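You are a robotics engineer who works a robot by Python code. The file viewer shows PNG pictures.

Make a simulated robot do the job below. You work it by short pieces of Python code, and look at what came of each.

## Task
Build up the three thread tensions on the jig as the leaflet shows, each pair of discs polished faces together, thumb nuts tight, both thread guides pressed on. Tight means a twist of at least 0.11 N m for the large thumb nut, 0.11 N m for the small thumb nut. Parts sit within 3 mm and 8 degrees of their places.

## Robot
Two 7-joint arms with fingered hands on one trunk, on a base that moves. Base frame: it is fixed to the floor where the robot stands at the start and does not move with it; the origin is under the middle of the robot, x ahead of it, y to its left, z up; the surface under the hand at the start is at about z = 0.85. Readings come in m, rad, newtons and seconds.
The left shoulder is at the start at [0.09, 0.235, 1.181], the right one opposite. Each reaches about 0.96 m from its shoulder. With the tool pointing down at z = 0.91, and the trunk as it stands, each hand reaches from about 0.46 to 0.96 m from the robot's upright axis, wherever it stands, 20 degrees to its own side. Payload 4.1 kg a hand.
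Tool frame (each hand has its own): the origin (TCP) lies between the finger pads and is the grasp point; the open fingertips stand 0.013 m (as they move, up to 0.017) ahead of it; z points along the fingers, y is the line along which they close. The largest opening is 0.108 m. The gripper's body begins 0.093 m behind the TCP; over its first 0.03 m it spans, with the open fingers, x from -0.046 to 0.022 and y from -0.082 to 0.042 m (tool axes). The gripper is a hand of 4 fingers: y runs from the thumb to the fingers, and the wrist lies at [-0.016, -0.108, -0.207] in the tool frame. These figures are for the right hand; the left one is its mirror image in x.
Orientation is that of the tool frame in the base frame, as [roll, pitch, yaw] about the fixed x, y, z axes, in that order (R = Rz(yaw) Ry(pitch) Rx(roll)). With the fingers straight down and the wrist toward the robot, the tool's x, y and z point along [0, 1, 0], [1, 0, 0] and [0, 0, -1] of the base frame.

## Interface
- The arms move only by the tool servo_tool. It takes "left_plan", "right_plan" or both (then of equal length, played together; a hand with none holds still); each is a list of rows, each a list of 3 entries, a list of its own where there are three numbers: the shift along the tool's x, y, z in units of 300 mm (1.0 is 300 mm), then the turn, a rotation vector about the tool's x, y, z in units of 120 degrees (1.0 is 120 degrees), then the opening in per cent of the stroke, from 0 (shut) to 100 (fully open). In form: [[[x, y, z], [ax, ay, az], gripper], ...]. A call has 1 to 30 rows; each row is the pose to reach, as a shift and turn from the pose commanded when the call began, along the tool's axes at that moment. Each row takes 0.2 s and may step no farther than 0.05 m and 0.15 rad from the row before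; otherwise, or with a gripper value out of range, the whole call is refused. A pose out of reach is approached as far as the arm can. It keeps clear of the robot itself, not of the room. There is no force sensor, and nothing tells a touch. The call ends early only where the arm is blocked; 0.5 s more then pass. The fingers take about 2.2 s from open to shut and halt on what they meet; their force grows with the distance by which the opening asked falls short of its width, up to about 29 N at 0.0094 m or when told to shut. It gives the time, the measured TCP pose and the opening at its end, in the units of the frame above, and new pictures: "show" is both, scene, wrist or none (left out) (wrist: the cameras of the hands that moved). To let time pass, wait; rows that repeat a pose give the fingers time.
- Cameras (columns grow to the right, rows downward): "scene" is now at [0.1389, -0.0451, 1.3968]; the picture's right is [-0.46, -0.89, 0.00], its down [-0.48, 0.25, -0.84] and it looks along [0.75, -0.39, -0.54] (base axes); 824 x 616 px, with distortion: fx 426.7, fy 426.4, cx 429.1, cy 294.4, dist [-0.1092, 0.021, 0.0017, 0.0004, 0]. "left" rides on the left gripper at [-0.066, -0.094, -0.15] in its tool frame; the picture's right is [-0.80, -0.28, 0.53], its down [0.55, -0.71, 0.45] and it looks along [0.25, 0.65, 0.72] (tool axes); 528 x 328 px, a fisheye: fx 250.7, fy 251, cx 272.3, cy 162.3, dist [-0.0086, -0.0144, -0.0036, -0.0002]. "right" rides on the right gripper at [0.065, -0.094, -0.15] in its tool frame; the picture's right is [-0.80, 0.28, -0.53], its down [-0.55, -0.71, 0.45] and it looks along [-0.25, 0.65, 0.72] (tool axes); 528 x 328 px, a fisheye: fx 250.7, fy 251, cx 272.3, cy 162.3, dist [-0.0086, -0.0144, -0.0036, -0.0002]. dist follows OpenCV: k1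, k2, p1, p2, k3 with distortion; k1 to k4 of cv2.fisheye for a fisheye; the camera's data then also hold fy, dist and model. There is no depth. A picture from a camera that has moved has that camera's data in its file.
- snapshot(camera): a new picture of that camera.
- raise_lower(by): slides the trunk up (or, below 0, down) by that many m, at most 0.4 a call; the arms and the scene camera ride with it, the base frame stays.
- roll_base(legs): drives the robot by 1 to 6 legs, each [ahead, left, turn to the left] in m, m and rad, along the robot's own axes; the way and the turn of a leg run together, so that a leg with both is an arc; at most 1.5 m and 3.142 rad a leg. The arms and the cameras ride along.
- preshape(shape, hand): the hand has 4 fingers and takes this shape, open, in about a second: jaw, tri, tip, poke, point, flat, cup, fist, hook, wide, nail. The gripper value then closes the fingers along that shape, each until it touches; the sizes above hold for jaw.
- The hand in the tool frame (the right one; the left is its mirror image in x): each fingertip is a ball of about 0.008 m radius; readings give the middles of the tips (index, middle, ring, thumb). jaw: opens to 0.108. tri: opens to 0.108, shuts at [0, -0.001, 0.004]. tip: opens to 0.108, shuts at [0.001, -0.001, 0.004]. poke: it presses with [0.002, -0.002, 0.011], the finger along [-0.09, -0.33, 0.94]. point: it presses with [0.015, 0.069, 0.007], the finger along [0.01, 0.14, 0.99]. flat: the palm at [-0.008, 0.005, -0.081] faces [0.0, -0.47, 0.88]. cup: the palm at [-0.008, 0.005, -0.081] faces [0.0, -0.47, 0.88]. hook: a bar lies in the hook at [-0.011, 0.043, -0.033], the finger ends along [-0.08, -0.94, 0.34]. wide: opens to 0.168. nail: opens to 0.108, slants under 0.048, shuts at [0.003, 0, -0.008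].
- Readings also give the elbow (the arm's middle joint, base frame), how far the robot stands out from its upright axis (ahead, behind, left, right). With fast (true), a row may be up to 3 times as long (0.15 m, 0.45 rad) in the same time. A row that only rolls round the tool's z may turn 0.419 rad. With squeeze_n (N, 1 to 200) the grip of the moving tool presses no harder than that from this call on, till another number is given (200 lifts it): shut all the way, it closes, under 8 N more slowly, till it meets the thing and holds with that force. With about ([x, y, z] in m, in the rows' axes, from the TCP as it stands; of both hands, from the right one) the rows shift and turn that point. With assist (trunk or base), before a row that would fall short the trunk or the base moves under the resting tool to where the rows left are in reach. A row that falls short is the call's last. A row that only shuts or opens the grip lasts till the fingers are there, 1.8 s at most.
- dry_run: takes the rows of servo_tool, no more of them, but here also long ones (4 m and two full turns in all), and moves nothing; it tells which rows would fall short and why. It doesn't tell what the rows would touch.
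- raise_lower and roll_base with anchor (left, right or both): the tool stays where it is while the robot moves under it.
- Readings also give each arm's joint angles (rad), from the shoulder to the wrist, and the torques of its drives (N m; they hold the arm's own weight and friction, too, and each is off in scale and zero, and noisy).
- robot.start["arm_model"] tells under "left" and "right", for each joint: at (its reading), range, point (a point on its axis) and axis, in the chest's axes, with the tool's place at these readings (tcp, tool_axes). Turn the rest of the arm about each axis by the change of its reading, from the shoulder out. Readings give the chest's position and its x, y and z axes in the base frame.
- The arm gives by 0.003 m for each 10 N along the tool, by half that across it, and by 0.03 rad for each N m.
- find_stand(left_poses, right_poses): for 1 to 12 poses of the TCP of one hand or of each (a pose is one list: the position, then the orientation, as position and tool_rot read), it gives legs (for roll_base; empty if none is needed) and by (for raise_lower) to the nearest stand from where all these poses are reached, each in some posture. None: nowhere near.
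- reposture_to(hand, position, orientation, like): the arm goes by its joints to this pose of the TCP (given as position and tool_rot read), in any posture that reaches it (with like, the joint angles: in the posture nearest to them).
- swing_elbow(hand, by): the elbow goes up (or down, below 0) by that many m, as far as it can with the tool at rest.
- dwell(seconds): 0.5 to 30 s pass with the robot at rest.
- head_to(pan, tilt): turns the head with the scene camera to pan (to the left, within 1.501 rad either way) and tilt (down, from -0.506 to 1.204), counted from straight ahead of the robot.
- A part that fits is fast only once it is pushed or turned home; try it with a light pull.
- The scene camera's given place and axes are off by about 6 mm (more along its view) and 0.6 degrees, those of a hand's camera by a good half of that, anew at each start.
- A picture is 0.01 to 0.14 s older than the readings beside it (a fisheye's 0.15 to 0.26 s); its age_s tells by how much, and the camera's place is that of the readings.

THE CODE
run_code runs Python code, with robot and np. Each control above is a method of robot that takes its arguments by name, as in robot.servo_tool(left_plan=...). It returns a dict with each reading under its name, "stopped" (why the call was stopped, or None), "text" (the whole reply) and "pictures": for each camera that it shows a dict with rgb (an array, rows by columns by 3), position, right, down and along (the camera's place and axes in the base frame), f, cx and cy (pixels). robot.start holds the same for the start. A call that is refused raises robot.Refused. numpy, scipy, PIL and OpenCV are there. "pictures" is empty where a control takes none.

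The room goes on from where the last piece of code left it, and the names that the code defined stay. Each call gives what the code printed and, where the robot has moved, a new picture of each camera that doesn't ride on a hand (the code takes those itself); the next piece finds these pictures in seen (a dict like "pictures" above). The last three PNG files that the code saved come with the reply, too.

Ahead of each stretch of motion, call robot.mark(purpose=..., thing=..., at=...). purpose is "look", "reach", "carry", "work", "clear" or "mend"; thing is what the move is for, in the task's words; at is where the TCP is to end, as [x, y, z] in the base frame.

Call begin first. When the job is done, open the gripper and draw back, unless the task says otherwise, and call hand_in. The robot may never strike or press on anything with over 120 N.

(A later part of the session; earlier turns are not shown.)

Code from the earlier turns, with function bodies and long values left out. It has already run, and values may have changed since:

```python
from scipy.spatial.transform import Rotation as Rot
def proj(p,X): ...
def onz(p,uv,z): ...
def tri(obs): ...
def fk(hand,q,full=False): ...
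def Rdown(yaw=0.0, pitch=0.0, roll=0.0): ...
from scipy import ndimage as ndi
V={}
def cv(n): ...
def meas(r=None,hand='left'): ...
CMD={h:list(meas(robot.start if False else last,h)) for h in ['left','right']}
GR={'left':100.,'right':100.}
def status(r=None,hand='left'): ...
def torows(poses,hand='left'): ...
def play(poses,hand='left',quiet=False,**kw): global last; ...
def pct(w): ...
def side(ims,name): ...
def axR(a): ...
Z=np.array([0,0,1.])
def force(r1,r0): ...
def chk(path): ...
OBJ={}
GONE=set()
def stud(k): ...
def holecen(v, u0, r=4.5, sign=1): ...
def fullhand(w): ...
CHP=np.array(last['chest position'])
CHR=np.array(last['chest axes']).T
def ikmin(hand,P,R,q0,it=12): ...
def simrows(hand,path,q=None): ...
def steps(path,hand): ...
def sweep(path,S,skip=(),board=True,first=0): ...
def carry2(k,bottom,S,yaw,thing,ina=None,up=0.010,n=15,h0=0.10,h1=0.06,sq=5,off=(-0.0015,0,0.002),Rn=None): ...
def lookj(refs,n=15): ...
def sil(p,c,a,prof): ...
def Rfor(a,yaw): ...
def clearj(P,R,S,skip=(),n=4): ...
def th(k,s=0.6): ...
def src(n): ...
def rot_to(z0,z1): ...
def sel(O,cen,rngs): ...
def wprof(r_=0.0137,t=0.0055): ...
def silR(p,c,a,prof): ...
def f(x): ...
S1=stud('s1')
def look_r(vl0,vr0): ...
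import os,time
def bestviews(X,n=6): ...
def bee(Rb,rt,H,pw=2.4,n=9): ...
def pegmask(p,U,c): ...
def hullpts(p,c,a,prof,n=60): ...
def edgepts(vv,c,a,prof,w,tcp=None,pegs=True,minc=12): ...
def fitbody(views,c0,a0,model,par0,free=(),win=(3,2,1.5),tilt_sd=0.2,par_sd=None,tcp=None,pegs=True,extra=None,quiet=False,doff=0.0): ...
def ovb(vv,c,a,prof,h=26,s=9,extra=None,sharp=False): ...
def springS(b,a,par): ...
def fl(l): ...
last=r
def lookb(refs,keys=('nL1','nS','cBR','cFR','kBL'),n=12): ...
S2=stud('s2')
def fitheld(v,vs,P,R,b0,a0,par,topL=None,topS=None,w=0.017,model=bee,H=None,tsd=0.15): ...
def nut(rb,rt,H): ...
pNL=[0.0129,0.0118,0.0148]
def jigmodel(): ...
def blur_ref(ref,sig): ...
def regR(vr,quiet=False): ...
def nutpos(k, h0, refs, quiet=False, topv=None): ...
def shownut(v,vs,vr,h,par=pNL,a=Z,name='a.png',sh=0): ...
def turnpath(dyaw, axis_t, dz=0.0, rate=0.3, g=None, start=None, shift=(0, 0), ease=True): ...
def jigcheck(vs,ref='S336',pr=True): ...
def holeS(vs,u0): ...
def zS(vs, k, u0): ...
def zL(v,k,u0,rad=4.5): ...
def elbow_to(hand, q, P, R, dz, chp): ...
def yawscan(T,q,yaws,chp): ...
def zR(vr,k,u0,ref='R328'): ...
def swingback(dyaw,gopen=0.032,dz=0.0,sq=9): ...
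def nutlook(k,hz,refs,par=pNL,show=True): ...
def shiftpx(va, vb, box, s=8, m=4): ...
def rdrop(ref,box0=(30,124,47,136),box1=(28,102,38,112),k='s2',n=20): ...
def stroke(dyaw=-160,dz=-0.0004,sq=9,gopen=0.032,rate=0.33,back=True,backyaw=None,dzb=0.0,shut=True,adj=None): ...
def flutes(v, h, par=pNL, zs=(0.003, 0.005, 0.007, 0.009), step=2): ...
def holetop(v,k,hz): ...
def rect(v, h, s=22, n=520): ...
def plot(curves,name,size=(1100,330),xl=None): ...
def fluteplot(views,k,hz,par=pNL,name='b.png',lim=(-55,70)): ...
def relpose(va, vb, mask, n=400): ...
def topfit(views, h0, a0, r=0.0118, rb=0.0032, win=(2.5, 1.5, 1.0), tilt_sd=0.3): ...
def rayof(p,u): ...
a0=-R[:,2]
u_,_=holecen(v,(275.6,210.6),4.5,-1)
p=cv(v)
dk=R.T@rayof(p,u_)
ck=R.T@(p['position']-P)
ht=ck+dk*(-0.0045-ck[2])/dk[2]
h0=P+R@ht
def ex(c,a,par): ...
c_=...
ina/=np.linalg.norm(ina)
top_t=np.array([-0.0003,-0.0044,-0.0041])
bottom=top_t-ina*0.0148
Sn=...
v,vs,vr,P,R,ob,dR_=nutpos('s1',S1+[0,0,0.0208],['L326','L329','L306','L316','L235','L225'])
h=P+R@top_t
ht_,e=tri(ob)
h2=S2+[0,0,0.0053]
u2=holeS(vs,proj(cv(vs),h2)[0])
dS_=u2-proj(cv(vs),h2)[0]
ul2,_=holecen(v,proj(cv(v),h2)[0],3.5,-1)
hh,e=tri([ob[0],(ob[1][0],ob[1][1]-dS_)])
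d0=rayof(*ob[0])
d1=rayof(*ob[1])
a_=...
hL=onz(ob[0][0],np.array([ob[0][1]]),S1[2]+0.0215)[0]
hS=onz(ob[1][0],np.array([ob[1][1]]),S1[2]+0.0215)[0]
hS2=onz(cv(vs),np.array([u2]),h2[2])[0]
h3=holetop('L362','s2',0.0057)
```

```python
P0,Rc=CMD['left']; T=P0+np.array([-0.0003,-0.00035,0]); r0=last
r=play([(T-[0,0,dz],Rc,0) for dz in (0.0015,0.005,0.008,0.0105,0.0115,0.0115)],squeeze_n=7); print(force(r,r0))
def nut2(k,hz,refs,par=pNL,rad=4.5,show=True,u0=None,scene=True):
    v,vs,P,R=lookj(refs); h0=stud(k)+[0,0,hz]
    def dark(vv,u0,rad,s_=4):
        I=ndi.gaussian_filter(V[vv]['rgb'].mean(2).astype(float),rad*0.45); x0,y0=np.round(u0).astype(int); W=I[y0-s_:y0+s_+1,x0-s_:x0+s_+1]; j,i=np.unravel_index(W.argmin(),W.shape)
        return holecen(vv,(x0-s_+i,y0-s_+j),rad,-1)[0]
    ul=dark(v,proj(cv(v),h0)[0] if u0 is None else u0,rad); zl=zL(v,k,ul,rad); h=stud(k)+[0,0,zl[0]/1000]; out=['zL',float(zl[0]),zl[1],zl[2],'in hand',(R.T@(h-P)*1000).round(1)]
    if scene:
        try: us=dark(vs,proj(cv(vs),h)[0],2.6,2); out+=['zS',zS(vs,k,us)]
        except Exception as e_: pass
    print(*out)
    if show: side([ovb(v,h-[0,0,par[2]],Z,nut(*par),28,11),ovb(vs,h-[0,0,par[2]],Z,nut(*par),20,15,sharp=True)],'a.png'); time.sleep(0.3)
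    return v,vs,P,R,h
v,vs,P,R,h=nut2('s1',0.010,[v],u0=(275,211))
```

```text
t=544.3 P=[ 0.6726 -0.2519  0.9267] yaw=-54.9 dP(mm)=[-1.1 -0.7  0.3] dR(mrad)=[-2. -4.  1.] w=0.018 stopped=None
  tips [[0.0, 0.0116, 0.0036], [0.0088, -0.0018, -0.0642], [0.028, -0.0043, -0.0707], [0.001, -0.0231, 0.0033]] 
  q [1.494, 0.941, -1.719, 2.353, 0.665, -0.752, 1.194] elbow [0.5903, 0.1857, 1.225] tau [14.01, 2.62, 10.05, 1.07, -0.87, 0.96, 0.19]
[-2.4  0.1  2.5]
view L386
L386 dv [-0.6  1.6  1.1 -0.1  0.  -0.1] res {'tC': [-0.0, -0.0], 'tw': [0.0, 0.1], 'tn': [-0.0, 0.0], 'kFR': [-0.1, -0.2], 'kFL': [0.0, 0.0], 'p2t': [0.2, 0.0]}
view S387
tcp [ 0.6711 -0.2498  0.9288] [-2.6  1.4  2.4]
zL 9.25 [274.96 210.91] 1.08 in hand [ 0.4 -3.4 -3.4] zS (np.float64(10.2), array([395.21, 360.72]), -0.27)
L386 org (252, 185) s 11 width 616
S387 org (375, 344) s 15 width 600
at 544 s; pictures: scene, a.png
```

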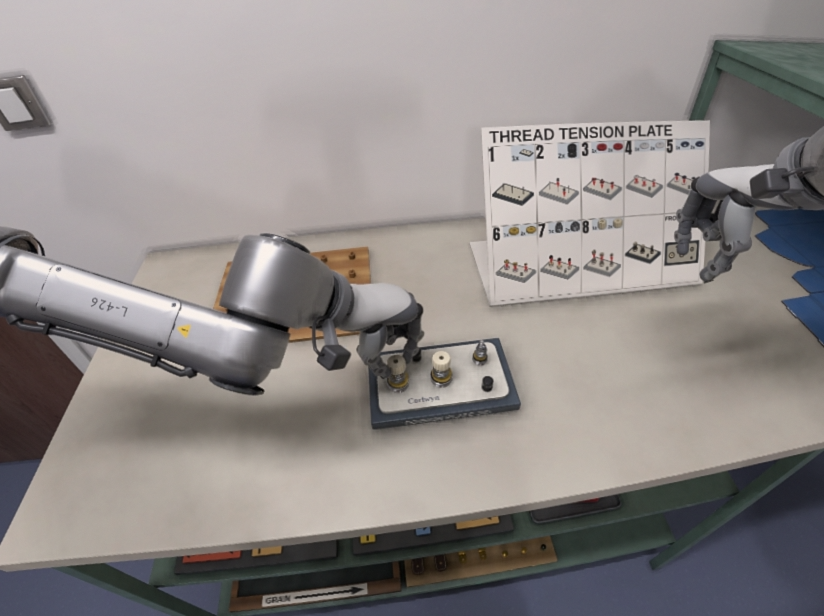

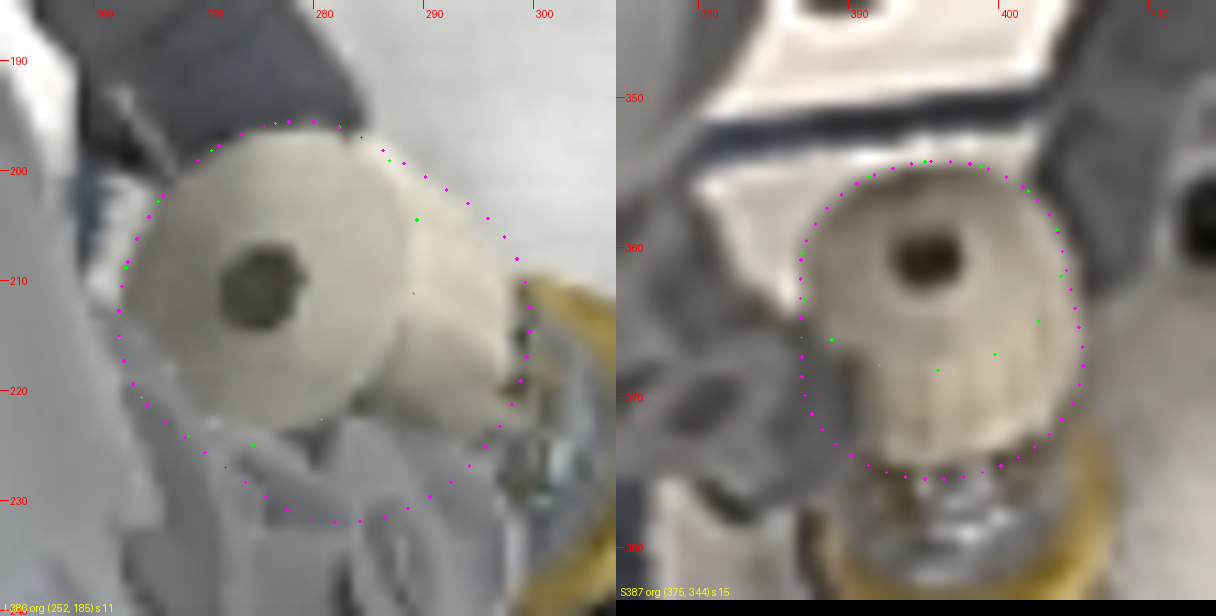

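```python
P0,Rc=CMD['left']; r0=last
r=play([(P0-[0,0,dz],Rc,0) for dz in (0.0013,0.0022,0.0022)],squeeze_n=7); print(force(r,r0))
v,vs,P,R,h=nut2('s1',0.009,[v],u0=(275,211))
for k_ in ('S330','S333','S336','S339'): print(k_,zS(k_,'s2',(440.3,353.6)))
for k_ in ('L329','L332','L335'): print(k_,zL(k_,'s2',(276,205.6)))
```

```text
t=545.4 P=[ 0.6718 -0.2498  0.9269] yaw=-54.9 dP(mm)=[-1.9  1.4  2.7] dR(mrad)=[-2. -4.  1.] w=0.0193 stopped=None
  tips [[0.0, 0.0116, 0.0036], [0.0088, -0.0018, -0.0642], [0.028, -0.0043, -0.0707], [0.001, -0.0231, 0.0033]] 
  q [1.491, 0.939, -1.719, 2.349, 0.663, -0.75, 1.192] elbow [0.5914, 0.1858, 1.2226] tau [13.08, 1.9, 8.37, 0.61, -0.54, 0.6, 0.17]
[ 0.8 -0.4 -4. ]
view L388
L388 dv [-0.9  2.   0.3  0.9 -0.3  0.2] res {'tC': [0.1, -0.1], 'tw': [0.1, -0.0], 'tn': [0.0, 0.0], 'kFR': [-0.0, 0.0], 'kFL': [0.2, -0.1], 'kBL': [-0.9, -0.1], 'p1t': [-0.1, 0.2], 'p2t': [0.0, 0.1]}
view S389
tcp [ 0.6713 -0.2498  0.9279] [-2.4  1.4  3.8]
zL 9.05 [274.61 210.68] 1.21 in hand [ 0.2 -3.4 -4.1] zS (np.float64(10.3), array([395.12, 360.59]), -0.36)
L388 org (252, 185) s 11 width 616
S389 org (375, 344) s 15 width 600
S330 (np.float64(12.65), array([440.65, 352.67]), 0.15)
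S333 (np.float64(10.45), array([440.28, 353.7 ]), -0.18)
S336 (np.float64(10.3), array([440.28, 353.69]), -0.18)
S339 (np.float64(9.85), array([440.62, 353.98]), 0.14)
L329 (np.float64(12.65), array([276.97, 205.45]), 0.51)
L332 (np.float64(9.45), array([276.97, 205.58]), 0.12)
L335 (np.float64(9.45), array([276.69, 205.5 ]), 0.4)
at 545 s; pictures: scene, a.png
```

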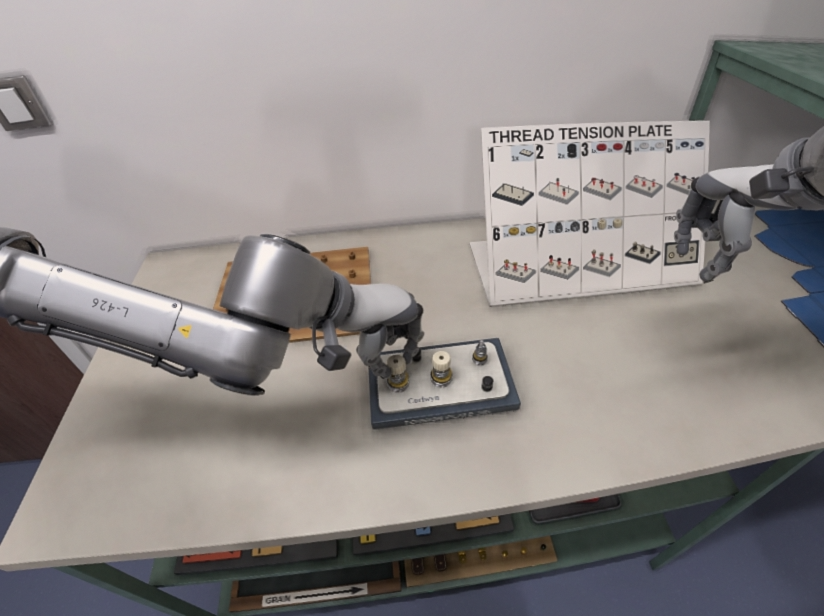

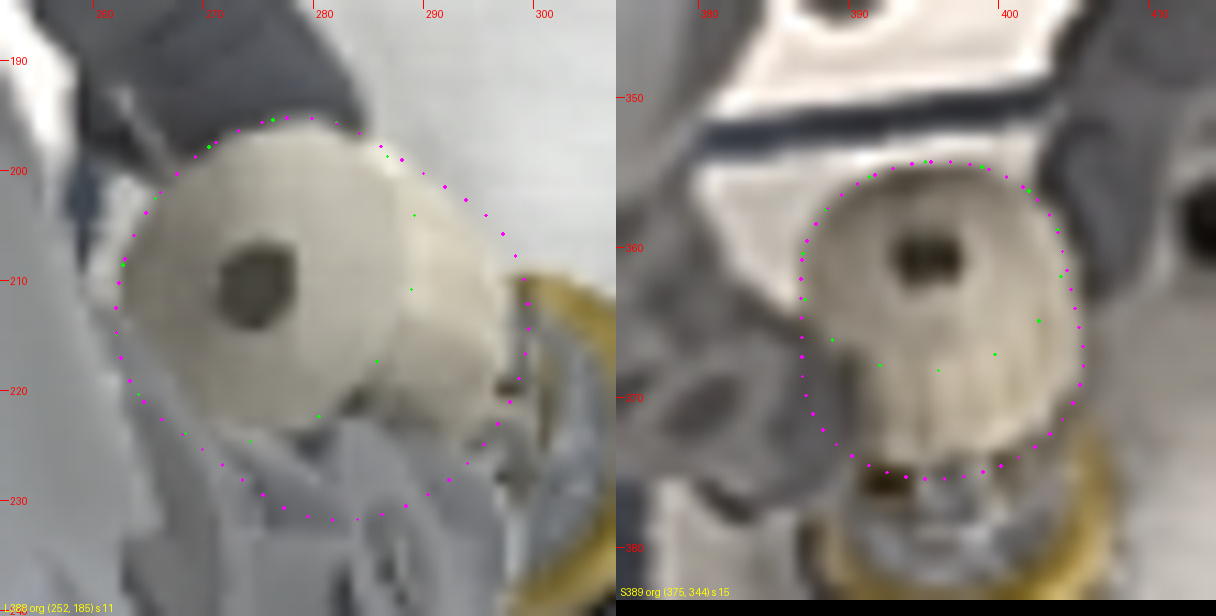

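```python
P0,Rc=CMD['left']; A=S1+[0.0024,-0.0008,0]; A[2]=P0[2]-0.004; print('axis from cmd',(Rc.T@(A-P0)*1000).round(1))
axis_t=np.array([0.0002,-0.0046,0.004]); print(((P0+Rc@axis_t-S1)*1000).round(1))
q=np.array(last['left_joint angles']); A_=yawscan(P0,q,range(-55,90,6),CHP); B_=yawscan(P0,q,range(-55,-300,-6),CHP); print(A_[-1][0],A_[-1][3].round(2),B_[-1][0],B_[-1][3].round(2))
path=turnpath(-140,axis_t,dz=0.0003,rate=0.3); path+=[path[-1]]
res=simrows('left',path); print(steps(path,'left'),np.round(res[1:5],2),res[0].round(2),sweep([(p_[0]+[-0.0022,0.001,0.003],p_[1],0) for p_ in path],fullhand(0.024),board=False,skip=('s1','c1'),first=1))
chk(path)
```

```text
axis from cmd [ 0.8 -4.3  3.8]
[ 1.7 -1.  -2.8]
35 [ 1.5   0.5  -1.51  2.26  1.11 -1.96  2.64] -253 [ 1.64  0.37 -1.47  1.81  1.9  -1.94 -2.65]
(0.001, 0.266) [0.05 0.02 0.05 1.23] [ 2.11  0.23 -2.52  1.4  -0.14  1.36  0.27] [('n2', 11.4), ('c2', 19.5), ('w1', 20.5), ('d1', 21.4)]
12 every row is in reach
at 545 s; pictures: scene
```

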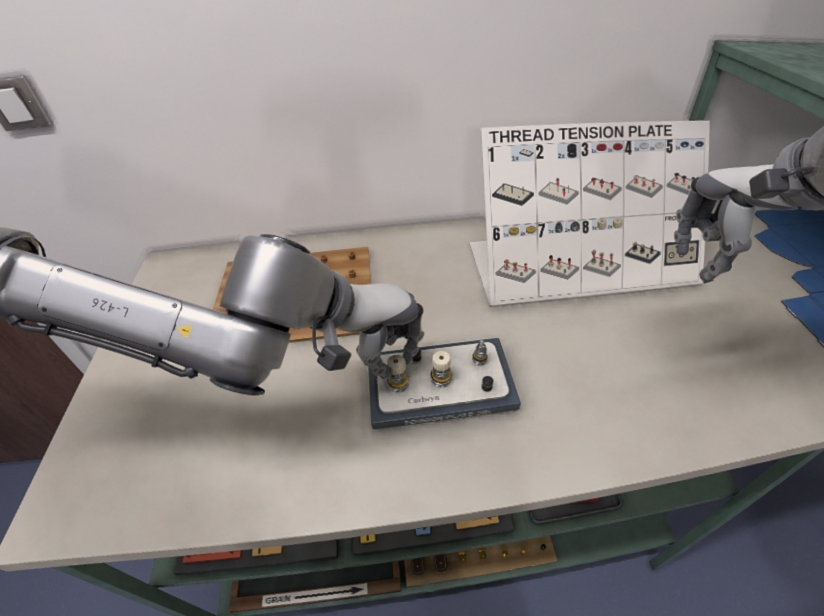

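```python
def scan2(q,R0_,yaws,T):
    out=[]
    for yw in yaws:
        q,e,m=ikmin('left',CHR.T@(T-CHP),CHR.T@Rot.from_euler('z',yw,degrees=True).as_matrix()@R0_,q,8); out.append((yw-55,round(e,4),round(m,2),q.round(2),(fk('left',q,True)[2]@CHR.T+CHP)[3].round(2)))
    return out
for o in scan2(q,Rc,range(0,-181,-3),P0)[::4]: print(*o)
q1=elbow_to('left',q,P0,Rc,-0.07,CHP); print()
for o in scan2(q1,Rc,range(0,-181,-3),P0)[::4]: print(*o)
print(robot.dry_run(left_plan=torows(path))['text'])
```

```text
-55 0.0 0.18 [ 1.5   0.94 -1.72  2.33  0.69 -0.74  1.18] [0.59 0.18 1.22]
-67 0.0 0.23 [ 1.59  0.95 -1.81  2.29  0.84 -0.53  0.92] [0.59 0.18 1.25]
-79 0.0 0.28 [ 1.76  0.91 -1.97  2.23  1.09 -0.29  0.6 ] [0.59 0.15 1.3 ]
-91 0.0 0.08 [ 2.16  0.63 -2.48  2.15  1.29  0.29  0.42] [0.59 0.02 1.41]
-103 0.0203 0.02 [ 2.16  0.57 -2.55  2.03  0.89  0.49  0.64] [0.59 0.   1.4 ]
-115 0.0095 0.02 [ 2.11  0.56 -2.55  1.89  0.56  0.63  0.78] [0.6  0.01 1.39]
-127 0.0021 0.02 [ 2.09  0.52 -2.55  1.77  0.39  0.79  0.79] [ 0.61 -0.01  1.38]
-139 0.0004 0.02 [ 2.08  0.47 -2.55  1.67  0.28  0.94  0.74] [ 0.61 -0.03  1.37]
-151 0.0 0.02 [ 2.07  0.41 -2.55  1.57  0.19  1.07  0.66] [ 0.61 -0.05  1.36]
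-163 0.0 0.02 [ 2.07  0.35 -2.54  1.5   0.1   1.19  0.56] [ 0.61 -0.07  1.36]
-175 0.0 0.03 [ 2.08  0.3  -2.53  1.43  0.02  1.28  0.46] [ 0.61 -0.09  1.35]
-187 0.0 0.04 [ 2.08  0.25 -2.52  1.38 -0.08  1.35  0.35] [ 0.61 -0.1   1.35]
-199 0.0 0.06 [ 2.1   0.21 -2.51  1.35 -0.17  1.4   0.23] [ 0.61 -0.12  1.35]
-211 0.0 0.07 [ 2.12  0.17 -2.49  1.34 -0.27  1.42  0.11] [ 0.6  -0.14  1.35]
-223 0.0 0.09 [ 2.15  0.14 -2.47  1.35 -0.37  1.42 -0.01] [ 0.59 -0.15  1.35]
-235 0.0 0.11 [ 2.18  0.12 -2.45  1.38 -0.48  1.4  -0.12] [ 0.58 -0.16  1.36]

-55 0.0 0.17 [ 1.27  0.91 -1.43  2.35  0.79 -0.93  0.98] [0.59 0.2  1.15]
-67 0.0 0.21 [ 1.34  0.94 -1.48  2.3   0.98 -0.76  0.7 ] [0.59 0.2  1.18]
-79 0.0 0.27 [ 1.43  0.94 -1.53  2.25  1.26 -0.63  0.35] [0.59 0.19 1.21]
-91 0.0 0.34 [ 1.5   0.92 -1.54  2.17  1.62 -0.61 -0.09] [0.6  0.18 1.22]
-103 0.0 0.44 [ 1.48  0.88 -1.46  2.07  1.9  -0.74 -0.48] [0.6  0.17 1.22]
-115 0.0 0.54 [ 1.45  0.83 -1.38  1.97  2.05 -0.9  -0.76] [0.61 0.15 1.2 ]
-127 0.0 0.64 [ 1.44  0.76 -1.33  1.88  2.15 -1.07 -0.98] [0.62 0.13 1.19]
-139 0.0 0.66 [ 1.44  0.7  -1.3   1.79  2.2  -1.23 -1.17] [0.63 0.11 1.18]
-151 0.0 0.62 [ 1.45  0.64 -1.29  1.72  2.23 -1.38 -1.34] [0.64 0.09 1.18]
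-163 0.0 0.49 [ 1.46  0.57 -1.29  1.65  2.23 -1.52 -1.5 ] [0.64 0.06 1.18]
-175 0.0 0.36 [ 1.48  0.52 -1.29  1.61  2.22 -1.64 -1.65] [0.65 0.04 1.18]
-187 0.0 0.25 [ 1.49  0.47 -1.3   1.59  2.2  -1.75 -1.79] [0.65 0.02 1.18]
-199 0.0 0.16 [ 1.51  0.42 -1.31  1.58  2.16 -1.85 -1.94] [0.65 0.   1.18]
-211 0.0 0.08 [ 1.52  0.39 -1.32  1.6   2.11 -1.92 -2.08] [ 0.65 -0.01  1.18]
-223 0.0 0.02 [ 1.53  0.36 -1.34  1.64  2.05 -1.99 -2.22] [ 0.65 -0.02  1.18]
-235 0.0005 0.02 [ 1.58  0.35 -1.4   1.69  2.   -1.99 -2.38] [ 0.65 -0.03  1.2 ]
every row is in reach
left fingertips at the last pose, as now bent (base frame): [[0.653, -0.242, 0.921], [0.666, -0.259, 0.988], [0.663, -0.278, 0.994], [0.687, -0.253, 0.921]]
at 545 s; pictures: scene
```

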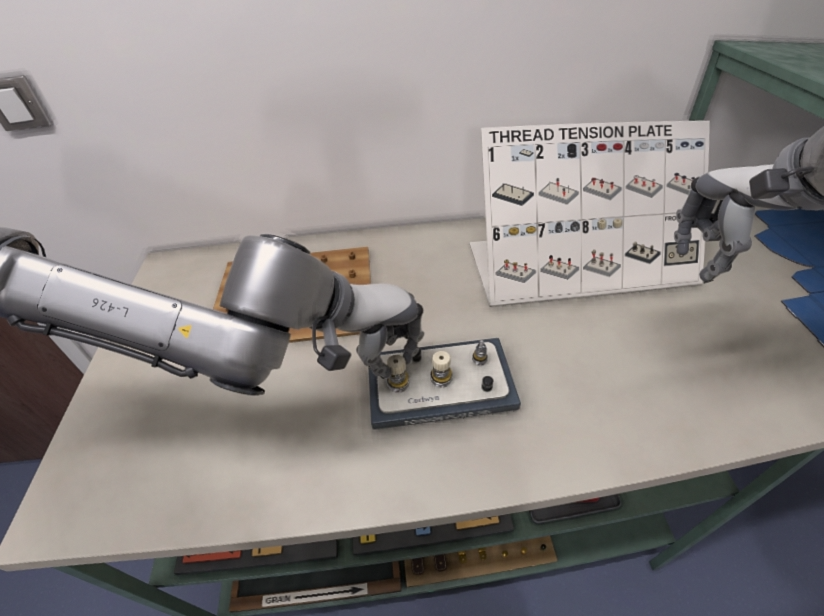

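```python
robot.mark(purpose='work',thing='screw the second large thumb nut onto the left stud',at=P0.tolist())
r0=last; r=robot.swing_elbow(hand='left',by=-0.08); last=r; status(r)
v,vs,P,R,h=nut2('s1',0.009,[v],u0=(275,211))
res=simrows('left',path); print(np.round(res[1:5],2),res[0].round(2))
```

```text
t=546.5 P=[ 0.6714 -0.25    0.9269] yaw=-54.9 dP(mm)=[-2.3  1.2  2.7] dR(mrad)=[-3. -2.  1.] w=0.0194 stopped=None
  tips [[0.0, 0.0116, 0.0036], [0.0088, -0.0018, -0.0642], [0.028, -0.0043, -0.0707], [0.001, -0.0231, 0.0033]] 
  q [1.222, 0.899, -1.4, 2.361, 0.771, -0.965, 0.967] elbow [0.5826, 0.1978, 1.1424] tau [12.44, 1.8, 8.57, 3.07, -0.7, 1.32, 0.21]
view L390
L390 dv [-0.8  2.3  0.5 -0.5  0.4  0.6] res {'tC': [-0.1, 0.0], 'tw': [0.0, -0.1], 'tn': [-0.1, 0.0], 'kFR': [0.0, -0.0], 'kFL': [0.0, 0.1], 'kBL': [0.9, 0.1], 'p1t': [-0.1, -0.0], 'p2t': [-0.1, -0.2]}
view S391
tcp [ 0.671  -0.2498  0.9281] [-2.7  1.4  3.9]
zL 9.1 [274.25 210.87] 1.32 in hand [ 0.5 -3.3 -4. ] zS (np.float64(10.3), array([395.51, 362.3 ]), -0.28)
L390 org (251, 185) s 11 width 616
S391 org (376, 346) s 15 width 600
[0.   0.18 0.2  1.15] [ 1.5   0.45 -1.3   1.62  2.18 -1.81 -1.87]
at 546 s; pictures: scene, a.png
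```

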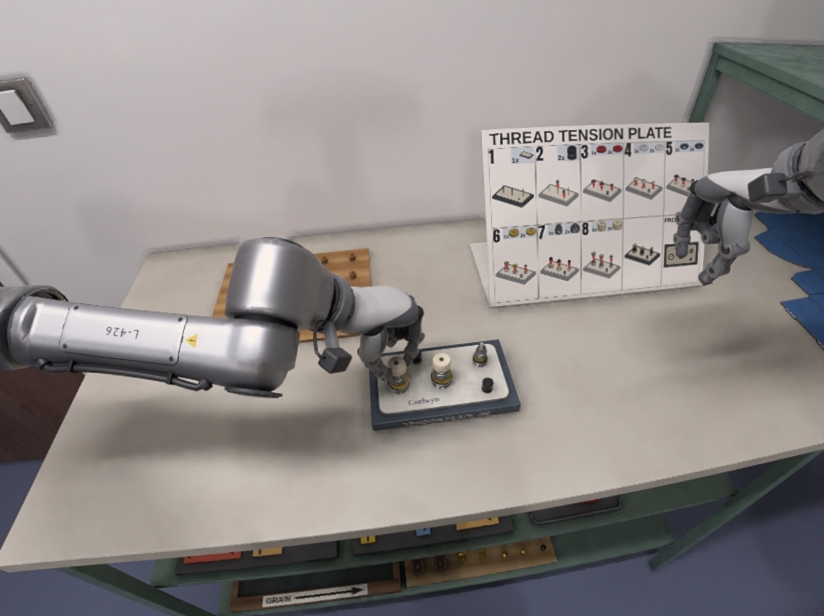

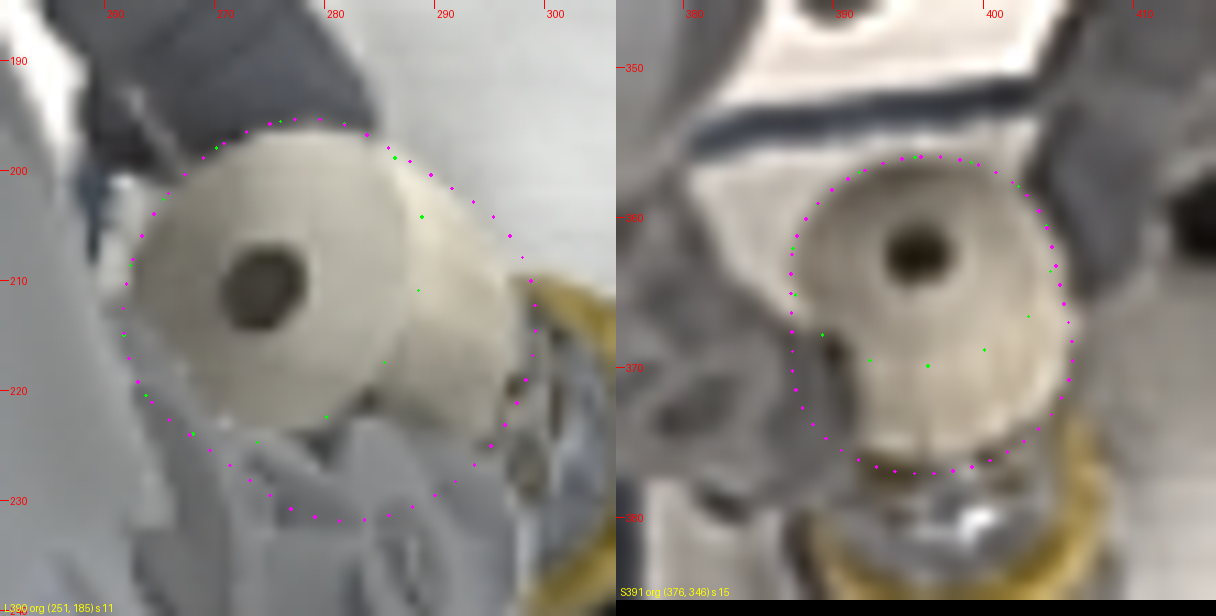

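```python
axis_t=np.array([0.0005,-0.0045,0.004])
path=turnpath(-135,axis_t,dz=0.0003,rate=0.27,shift=(0.0003,0)); path+=[path[-1]]
try: r=play(path,squeeze_n=9)
except robot.Refused as e_:
    print('refused',e_); path=turnpath(-135,axis_t,dz=0.0003,rate=0.145,shift=(0.0003,0)); path+=[path[-1]]; r=play(path,squeeze_n=9)
tot=-135
v,vs,P,R,h=nut2('s1',0.009,['L375','L377','L365','L341'],u0=(275,211),scene=False)
```

```text
t=549.4 P=[ 0.6661 -0.2468  0.9266] yaw=170.1 dP(mm)=[-1.5 -0.4  2.1] dR(mrad)=[-1. -2.  1.] w=0.0175 stopped=None
  tips [[0.0, 0.0116, 0.0036], [0.0088, -0.0018, -0.0642], [0.028, -0.0043, -0.0707], [0.0013, -0.022, 0.0035]] 
  q [1.475, 0.48, -1.288, 1.649, 2.182, -1.761, -1.796] elbow [0.6487, 0.0291, 1.1784] tau [15.93, 2.51, 11.12, -0.71, 0.2, 0.89, -0.07]
view L392
L392 dv [ 0.4  0.8  0.7  0.1  0.  -1.1] res {'kFL': [0.2, -0.4], 'kBL': [-0.2, 0.3]}
view S393
tcp [ 0.665  -0.2456  0.9268] [-2.6  0.8  2.3]
zL 8.95 [275.49 209.6 ] 0.75 in hand [ 0.  -4.4 -5.1]
L392 org (251, 185) s 11 width 616
S393 org (375, 345) s 15 width 600
at 549 s; pictures: scene, a.png
```

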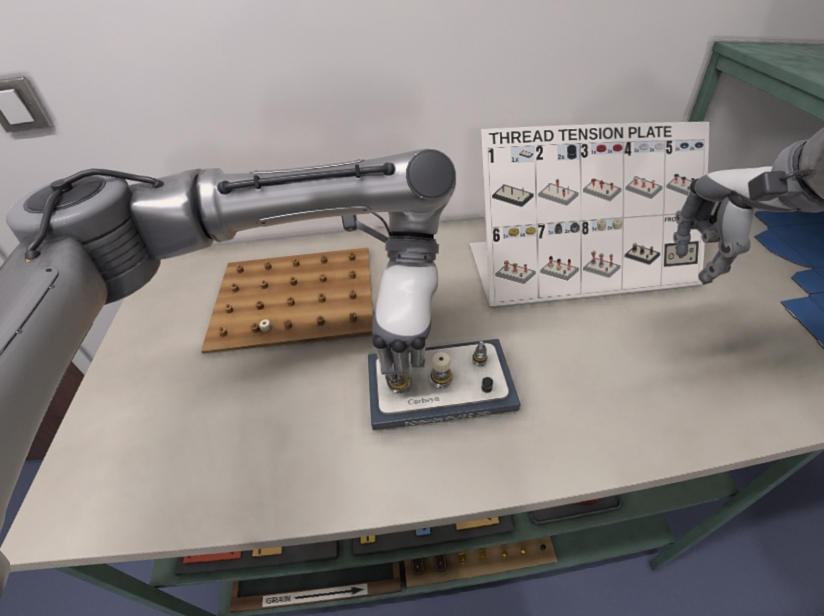

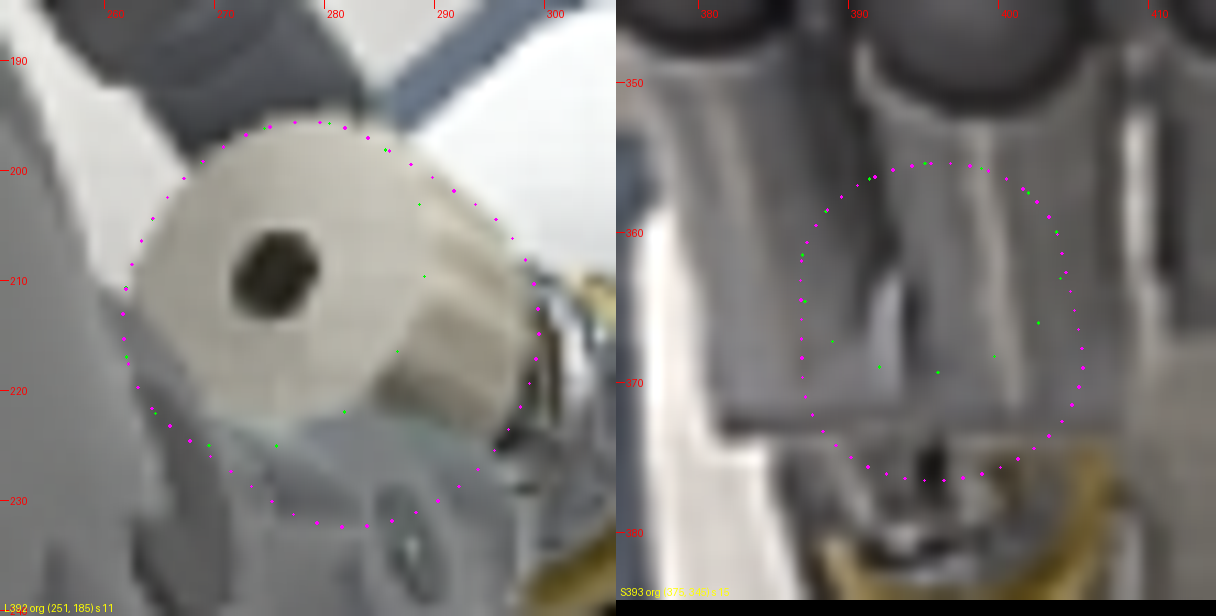

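```python
axis_t=np.array([-0.0004,-0.0012,0.004]); AOFF=np.array([0.0024,-0.0006])
def posefor(k,yaw,z):
    R_=Rdown(yaw); P_=np.r_[stud(k)[:2]+AOFF,0]-R_@axis_t; P_[2]=z; return P_,R_
def backto(k,y0,y1,z,gopen=0.032,rate=0.36,blend=3):
    # open, then swing from yaw y0 to y1; any offset of the hand from the stud's axis fades out over the first rows
    P0,Rc=CMD['left']; g=pct(gopen); Pa,Ra=posefor(k,y0,z); dP=P0-Pa; dw=Rot.from_matrix(Rc@Ra.T).as_rotvec()
    rows=turnpath(y1-y0,axis_t,rate=rate,g=g,start=(Pa,Ra)); out=[(P0,Rc,g)]
    for i,(P_,R_,_) in enumerate(rows):
        s=max(0,1-(i+1)/blend); out.append((P_+dP*s,Rot.from_rotvec(dw*s).as_matrix()@R_,g))
    return out+[out[-1]]
bk=backto('s1',-190,-10,0.9253)
res=simrows('left',bk); print(steps(bk,'left'),np.round(res[1:5],2),res[0].round(2),sweep([(p_[0]+[-0.0022,0.001,0.002],p_[1],0) for p_ in bk],fullhand(0.032),board=False,skip=('s1','c1'),first=1)); assert chk(bk) and res[1]<0.001
try: r=play(bk,squeeze_n=9)
except robot.Refused as e_:
    print('refused',e_); Pa,Ra=posefor('s1',-184,0.9253); g=pct(0.032)
    bk=[(CMD['left'][0],CMD['left'][1],g),(Pa,Ra,g)]+turnpath(174,axis_t,rate=0.36,g=g,start=(Pa,Ra)); bk+=[bk[-1]]; r=play(bk,squeeze_n=9)
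v,vs,P,R,h=nut2('s1',0.009,['L362','L357','L390','L343'],u0=(275,205),scene=False)
```

```text
(0.001, 0.342) [0.   0.11 0.11 1.13] [ 1.29  0.69 -1.44  2.4   0.66 -1.64  1.79] [('n2', 10.8), ('c2', 18.9), ('w1', 20.4), ('d1', 21.0)]
13 every row is in reach
t=553.1 P=[ 0.6721 -0.2472  0.9255] yaw=-9.8 dP(mm)=[-1.  -0.2  0.2] dR(mrad)=[-8.  3.  3.] w=0.033 stopped=None
  tips [[-0.0005, 0.0237, 0.0045], [0.0091, -0.0035, -0.0502], [0.0273, -0.0086, -0.0598], [0.0022, -0.0237, 0.0029]] 
  q [1.225, 0.677, -1.386, 2.412, 0.637, -1.691, 1.756] elbow [0.6159, 0.1264, 1.1033] tau [12.89, 1.56, 8.09, 1.42, -1.23, -0.27, 0.13]
view L394
L394 dv [-2.2  1.4  0.4 -0.3  0.3  7.3] res {'tC': [0.1, 0.1], 'tw': [0.1, 0.0], 'tn': [-0.1, -0.1], 'kFR': [-0.3, -0.2], 'kFL': [0.1, 0.3]}
view S395
tcp [ 0.6696 -0.246   0.9279] [-3.6  1.1  2.6]
zL 8.0 [274.74 207.48] 1.91 in hand [-0.7  0.  -2.9]
L394 org (252, 180) s 11 width 616
S395 org (375, 344) s 15 width 600
at 553 s; pictures: scene, a.png
```

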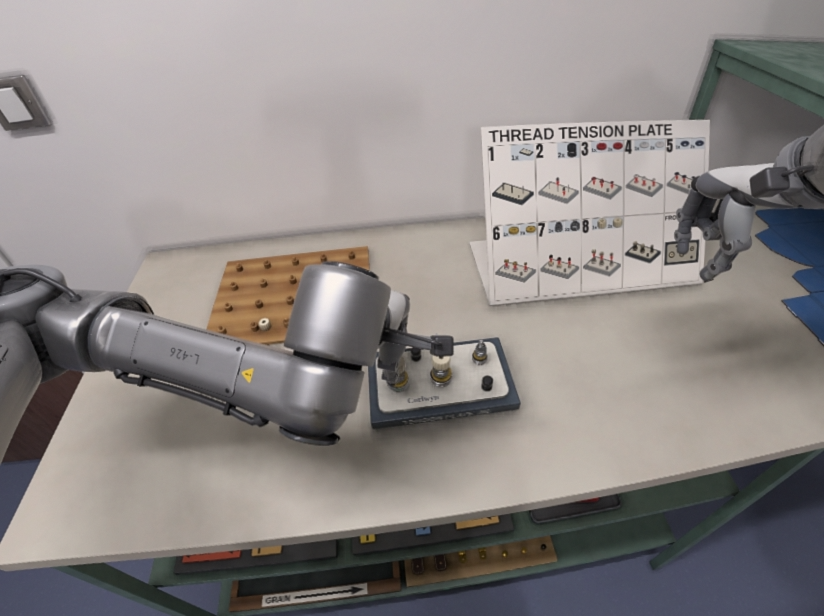

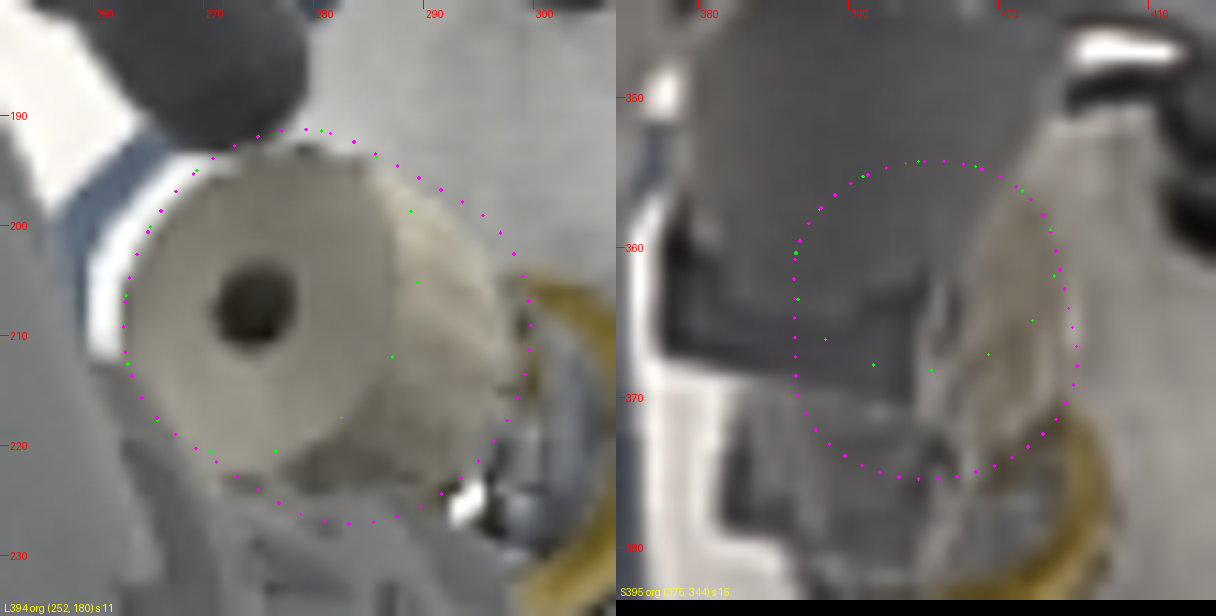

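```python
def cycle(k,z,y0=-10,y1=-190,sq=9,gopen=0.032,dz=-0.0005,back=True,rate=0.33):
    Pa,Ra=posefor(k,y0,z); P0,Rc=CMD['left']
    fw=[(Pa,Ra,0)] if np.linalg.norm(Pa-P0)<0.0012 else [(Pa,Ra,GR['left']),(Pa,Ra,0)]
    if len(fw)==1: fw=[(P0,Rc,0)]
    fw+=turnpath(y1-y0,axis_t,dz=dz,rate=rate,g=0,start=(Pa,Ra))
    res=simrows('left',fw); assert res[1]<0.001 and res[2]>0.04 and res[0][5]<0,res
    r1=play(fw,squeeze_n=sq,quiet=True); P,R=meas(r1,'left'); e=Rot.from_matrix(R@CMD['left'][1].T).as_rotvec()
    print('end t',r1['time_s'],'w',r1['left_grip_width'],'dP',((P-CMD['left'][0])*1000).round(1),'dR',(e*1000).round(0),'tau',r1['left_joint torques'],'tips',r1['left_fingertips'][0],r1['left_fingertips'][3],'elbow',r1['left_elbow'][2])
    if r1['stopped'] or not back: return r1,e
    r2=play(backto(k,y1,y0,z+dz,gopen),squeeze_n=sq,quiet=True); print('   back: elbow',r2['left_elbow'][2],'q',r2['left_joint angles'],r2['stopped'])
    return r1,e
zc=0.9245
for i in range(3):
    r1,e=cycle('s1',zc); zc-=0.0005; tot-=180
    if r1['stopped'] or last['stopped'] or last['left_elbow'][2]>1.135: break
v0=v; v,vs,P,R,h=nut2('s1',0.008,[v,'L390'],u0=(275,206),scene=False); print(tot)
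```

```text
end t 557.0 w 0.0186 dP [-3.1  1.5  1.1] dR [-1.  4.  2.] tau [15.8, 1.67, 9.9, -1.08, -0.04, 0.38, 0.08] tips [0.0, 0.0144, 0.004] [0.0009, -0.0192, 0.0026] elbow 1.1874
   back: elbow 1.123 q [1.269, 0.695, -1.436, 2.414, 0.644, -1.649, 1.794] None
end t 564.6 w 0.0177 dP [-2.5  0.9  1.3] dR [-4.  1.  0.] tau [16.65, 2.33, 10.24, -1.19, -0.04, -0.25, 0.1] tips [-0.0016, 0.0155, 0.0045] [0.0007, -0.0196, 0.0025] elbow 1.1926
   back: elbow 1.128 q [1.278, 0.696, -1.461, 2.412, 0.632, -1.635, 1.805] None
end t 572.0 w 0.0172 dP [-1.5 -0.2  0.9] dR [-3.  4. -2.] tau [16.65, 2.3, 9.76, -1.75, -0.12, 0.42, 0.12] tips [0.0004, 0.0159, 0.0026] [0.0005, -0.0181, 0.0031] elbow 1.198
   back: elbow 1.1414 q [1.321, 0.703, -1.492, 2.416, 0.651, -1.616, 1.84] None
view L396
L396 dv [-2.   2.   0.5  1.5  0.3 -2.7] res {'tC': [-0.1, -0.1], 'tw': [-0.1, -0.1], 'tn': [-0.1, -0.0], 'kFR': [0.3, 0.2], 'kFL': [-0.1, -0.2], 'kBL': [-0.3, 0.3], 'p1t': [0.4, -0.0], 'p2t': [0.1, 0.1]}
view S397
tcp [ 0.6682 -0.2456  0.9249] [-5.   1.4  1.9]
zL 6.15 [273.35 205.64] 2.18 in hand [-0.8  1.5 -4. ]
L396 org (251, 178) s 11 width 616
S397 org (375, 345) s 15 width 600
-675
at 576 s; pictures: scene, a.png
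```

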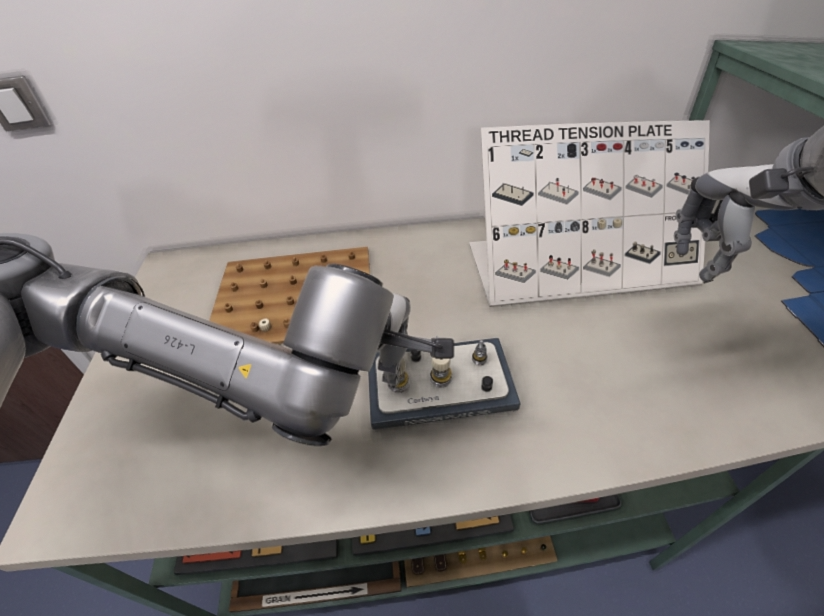

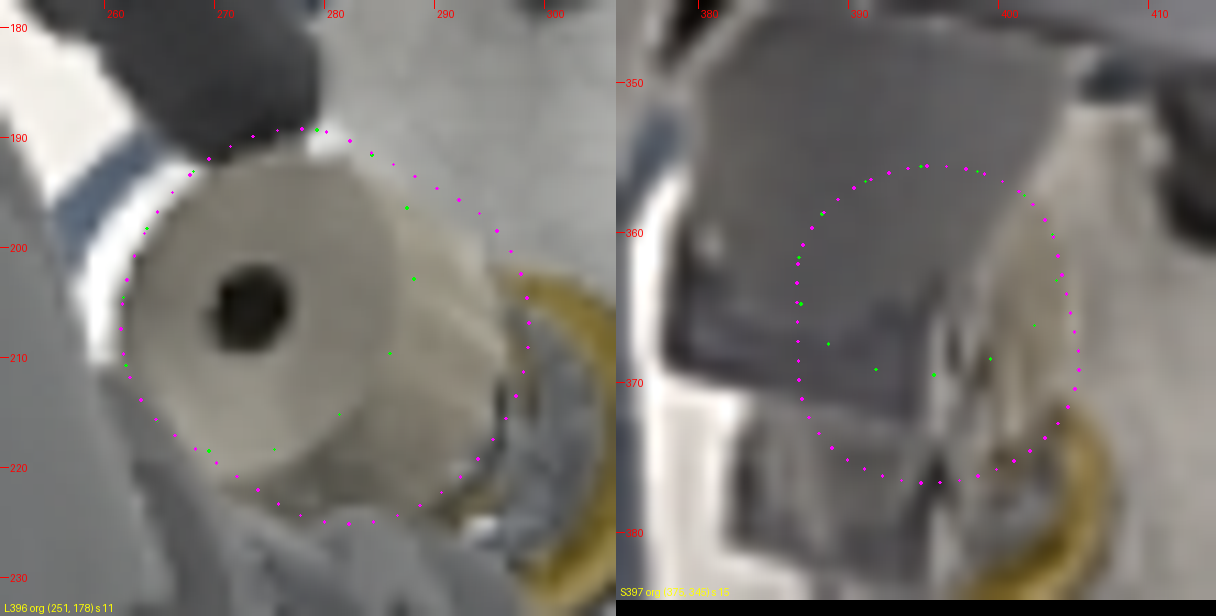

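```python
def wristmin(q,k,z,y0=-10,y1=-190):
    q=np.array(q); m6=9; ez=0
    for yw in np.arange(y0,y1-1,-3):
        P_,R_=posefor(k,yw,z); q,e,m=ikmin('left',CHR.T@(P_-CHP),CHR.T@R_,q,6); m6=min(m6,-q[5]); ez=max(ez,(fk('left',q,True)[2]@CHR.T+CHP)[3][2])
    return round(m6,2),round(ez,2),round(m,2),q.round(2)
q=np.array(last['left_joint angles']); P0,Rc=CMD['left']
for de in (0,-0.03,-0.06,0.015,0.03):
    print(de,wristmin(elbow_to('left',q,P0,Rc,de,CHP) if de else q,'s1',zc))
```

```text
0 (np.float64(0.54), np.float64(1.26), np.float64(0.33), array([ 1.53,  0.5 , -1.36,  1.65,  2.2 , -1.68, -1.87]))
-0.03 (np.float64(0.67), np.float64(1.22), np.float64(0.29), array([ 1.49,  0.5 , -1.3 ,  1.66,  2.17, -1.72, -1.84]))
-0.06 (np.float64(0.79), np.float64(1.18), np.float64(0.24), array([ 1.44,  0.49, -1.24,  1.66,  2.13, -1.77, -1.8 ]))
0.015 (np.float64(0.48), np.float64(1.27), np.float64(0.34), array([ 1.55,  0.51, -1.38,  1.65,  2.22, -1.66, -1.88]))
0.03 (np.float64(0.42), np.float64(1.29), np.float64(0.36), array([ 1.56,  0.51, -1.4 ,  1.65,  2.23, -1.65, -1.89]))
at 576 s; pictures: none, as the robot has not moved
```

```python
for i in range(4):
    wm=wristmin(last['left_joint angles'],'s1',zc)
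    if wm[0]<0.43: print('elbow high',wm); break
    r1,e=cycle('s1',zc); zc-=0.0005; tot-=180
    if r1['stopped'] or last['stopped'] or e[2]>0.0065: break
v0=v; v,vs,P,R,h=nut2('s1',0.005,[v,'L394','L390'],u0=(274,206),scene=False); print(tot,zc); jigcheck(vs,'S397')
```

```text
end t 579.7 w 0.0175 dP [-1.2  0.9 -0.1] dR [1. 6. 4.] tau [16.85, 2.92, 10.85, -1.29, -0.04, 0.14, 0.05] tips [0.0004, 0.0169, 0.0047] [0.0006, -0.0186, 0.0028] elbow 1.2059
   back: elbow 1.147 q [1.33, 0.707, -1.51, 2.414, 0.651, -1.604, 1.847] None
end t 587.6 w 0.0194 dP [-1.4  0.6 -0.6] dR [-0.  4. -3.] tau [16.98, 3.57, 9.54, -2.57, -0.25, -0.22, 0.09] tips [-0.001, 0.016, 0.0047] [0.0004, -0.0185, 0.0032] elbow 1.2079
   back: elbow 1.152 q [1.349, 0.712, -1.532, 2.417, 0.644, -1.587, 1.871] None
end t 595.3 w 0.0191 dP [-2.1  0.8 -0. ] dR [-4.  2.  6.] tau [16.53, 1.41, 9.65, -1.07, 0.34, 0.17, 0.18] tips [-0.0005, 0.0161, 0.0032] [0.0011, -0.0195, 0.0028] elbow 1.2115
   back: elbow 1.1671 q [1.389, 0.719, -1.571, 2.419, 0.649, -1.56, 1.897] None
elbow high (np.float64(0.39), np.float64(1.3), np.float64(0.36), array([ 1.57,  0.51, -1.4 ,  1.65,  2.23, -1.64, -1.89]))
view L398
L398 dv [-2.7 -0.3  0.1 -0.4 -0.1  6.1] res {'tC': [0.1, 0.1], 'tw': [0.1, 0.0], 'tn': [0.2, 0.1], 'kFR': [-0.2, -0.1], 'kFL': [0.2, 0.1], 'kBL': [-0.2, -0.3], 'p1t': [-0.2, 0.2], 'p2t': [-0.2, -0.1]}
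view S399
tcp [ 0.6683 -0.2457  0.924 ] [-4.8  1.3  2.5]
zL 5.05 [273.49 205.96] 2.18 in hand [-0.7  1.3 -3.8]
L398 org (251, 179) s 11 width 616
S399 org (375, 346) s 15 width 600
-1215 0.9215000000000003
{'FL': (0.125, 0.25, 0.99), 'FR': (0.0, 0.25, 1.0), 'BR': (0.0, 0.375, 1.0), 'g2': (0.0, 0.375, 1.0), 'text': (0.125, 0.5, 0.96), 'leaf': (0.0, 0.375, 0.97), 'leaf2': (-0.125, 0.625, 1.0), 'boardFL': (-0.25, -3.125, 1.0)}
at 599 s; pictures: scene, a.png
```

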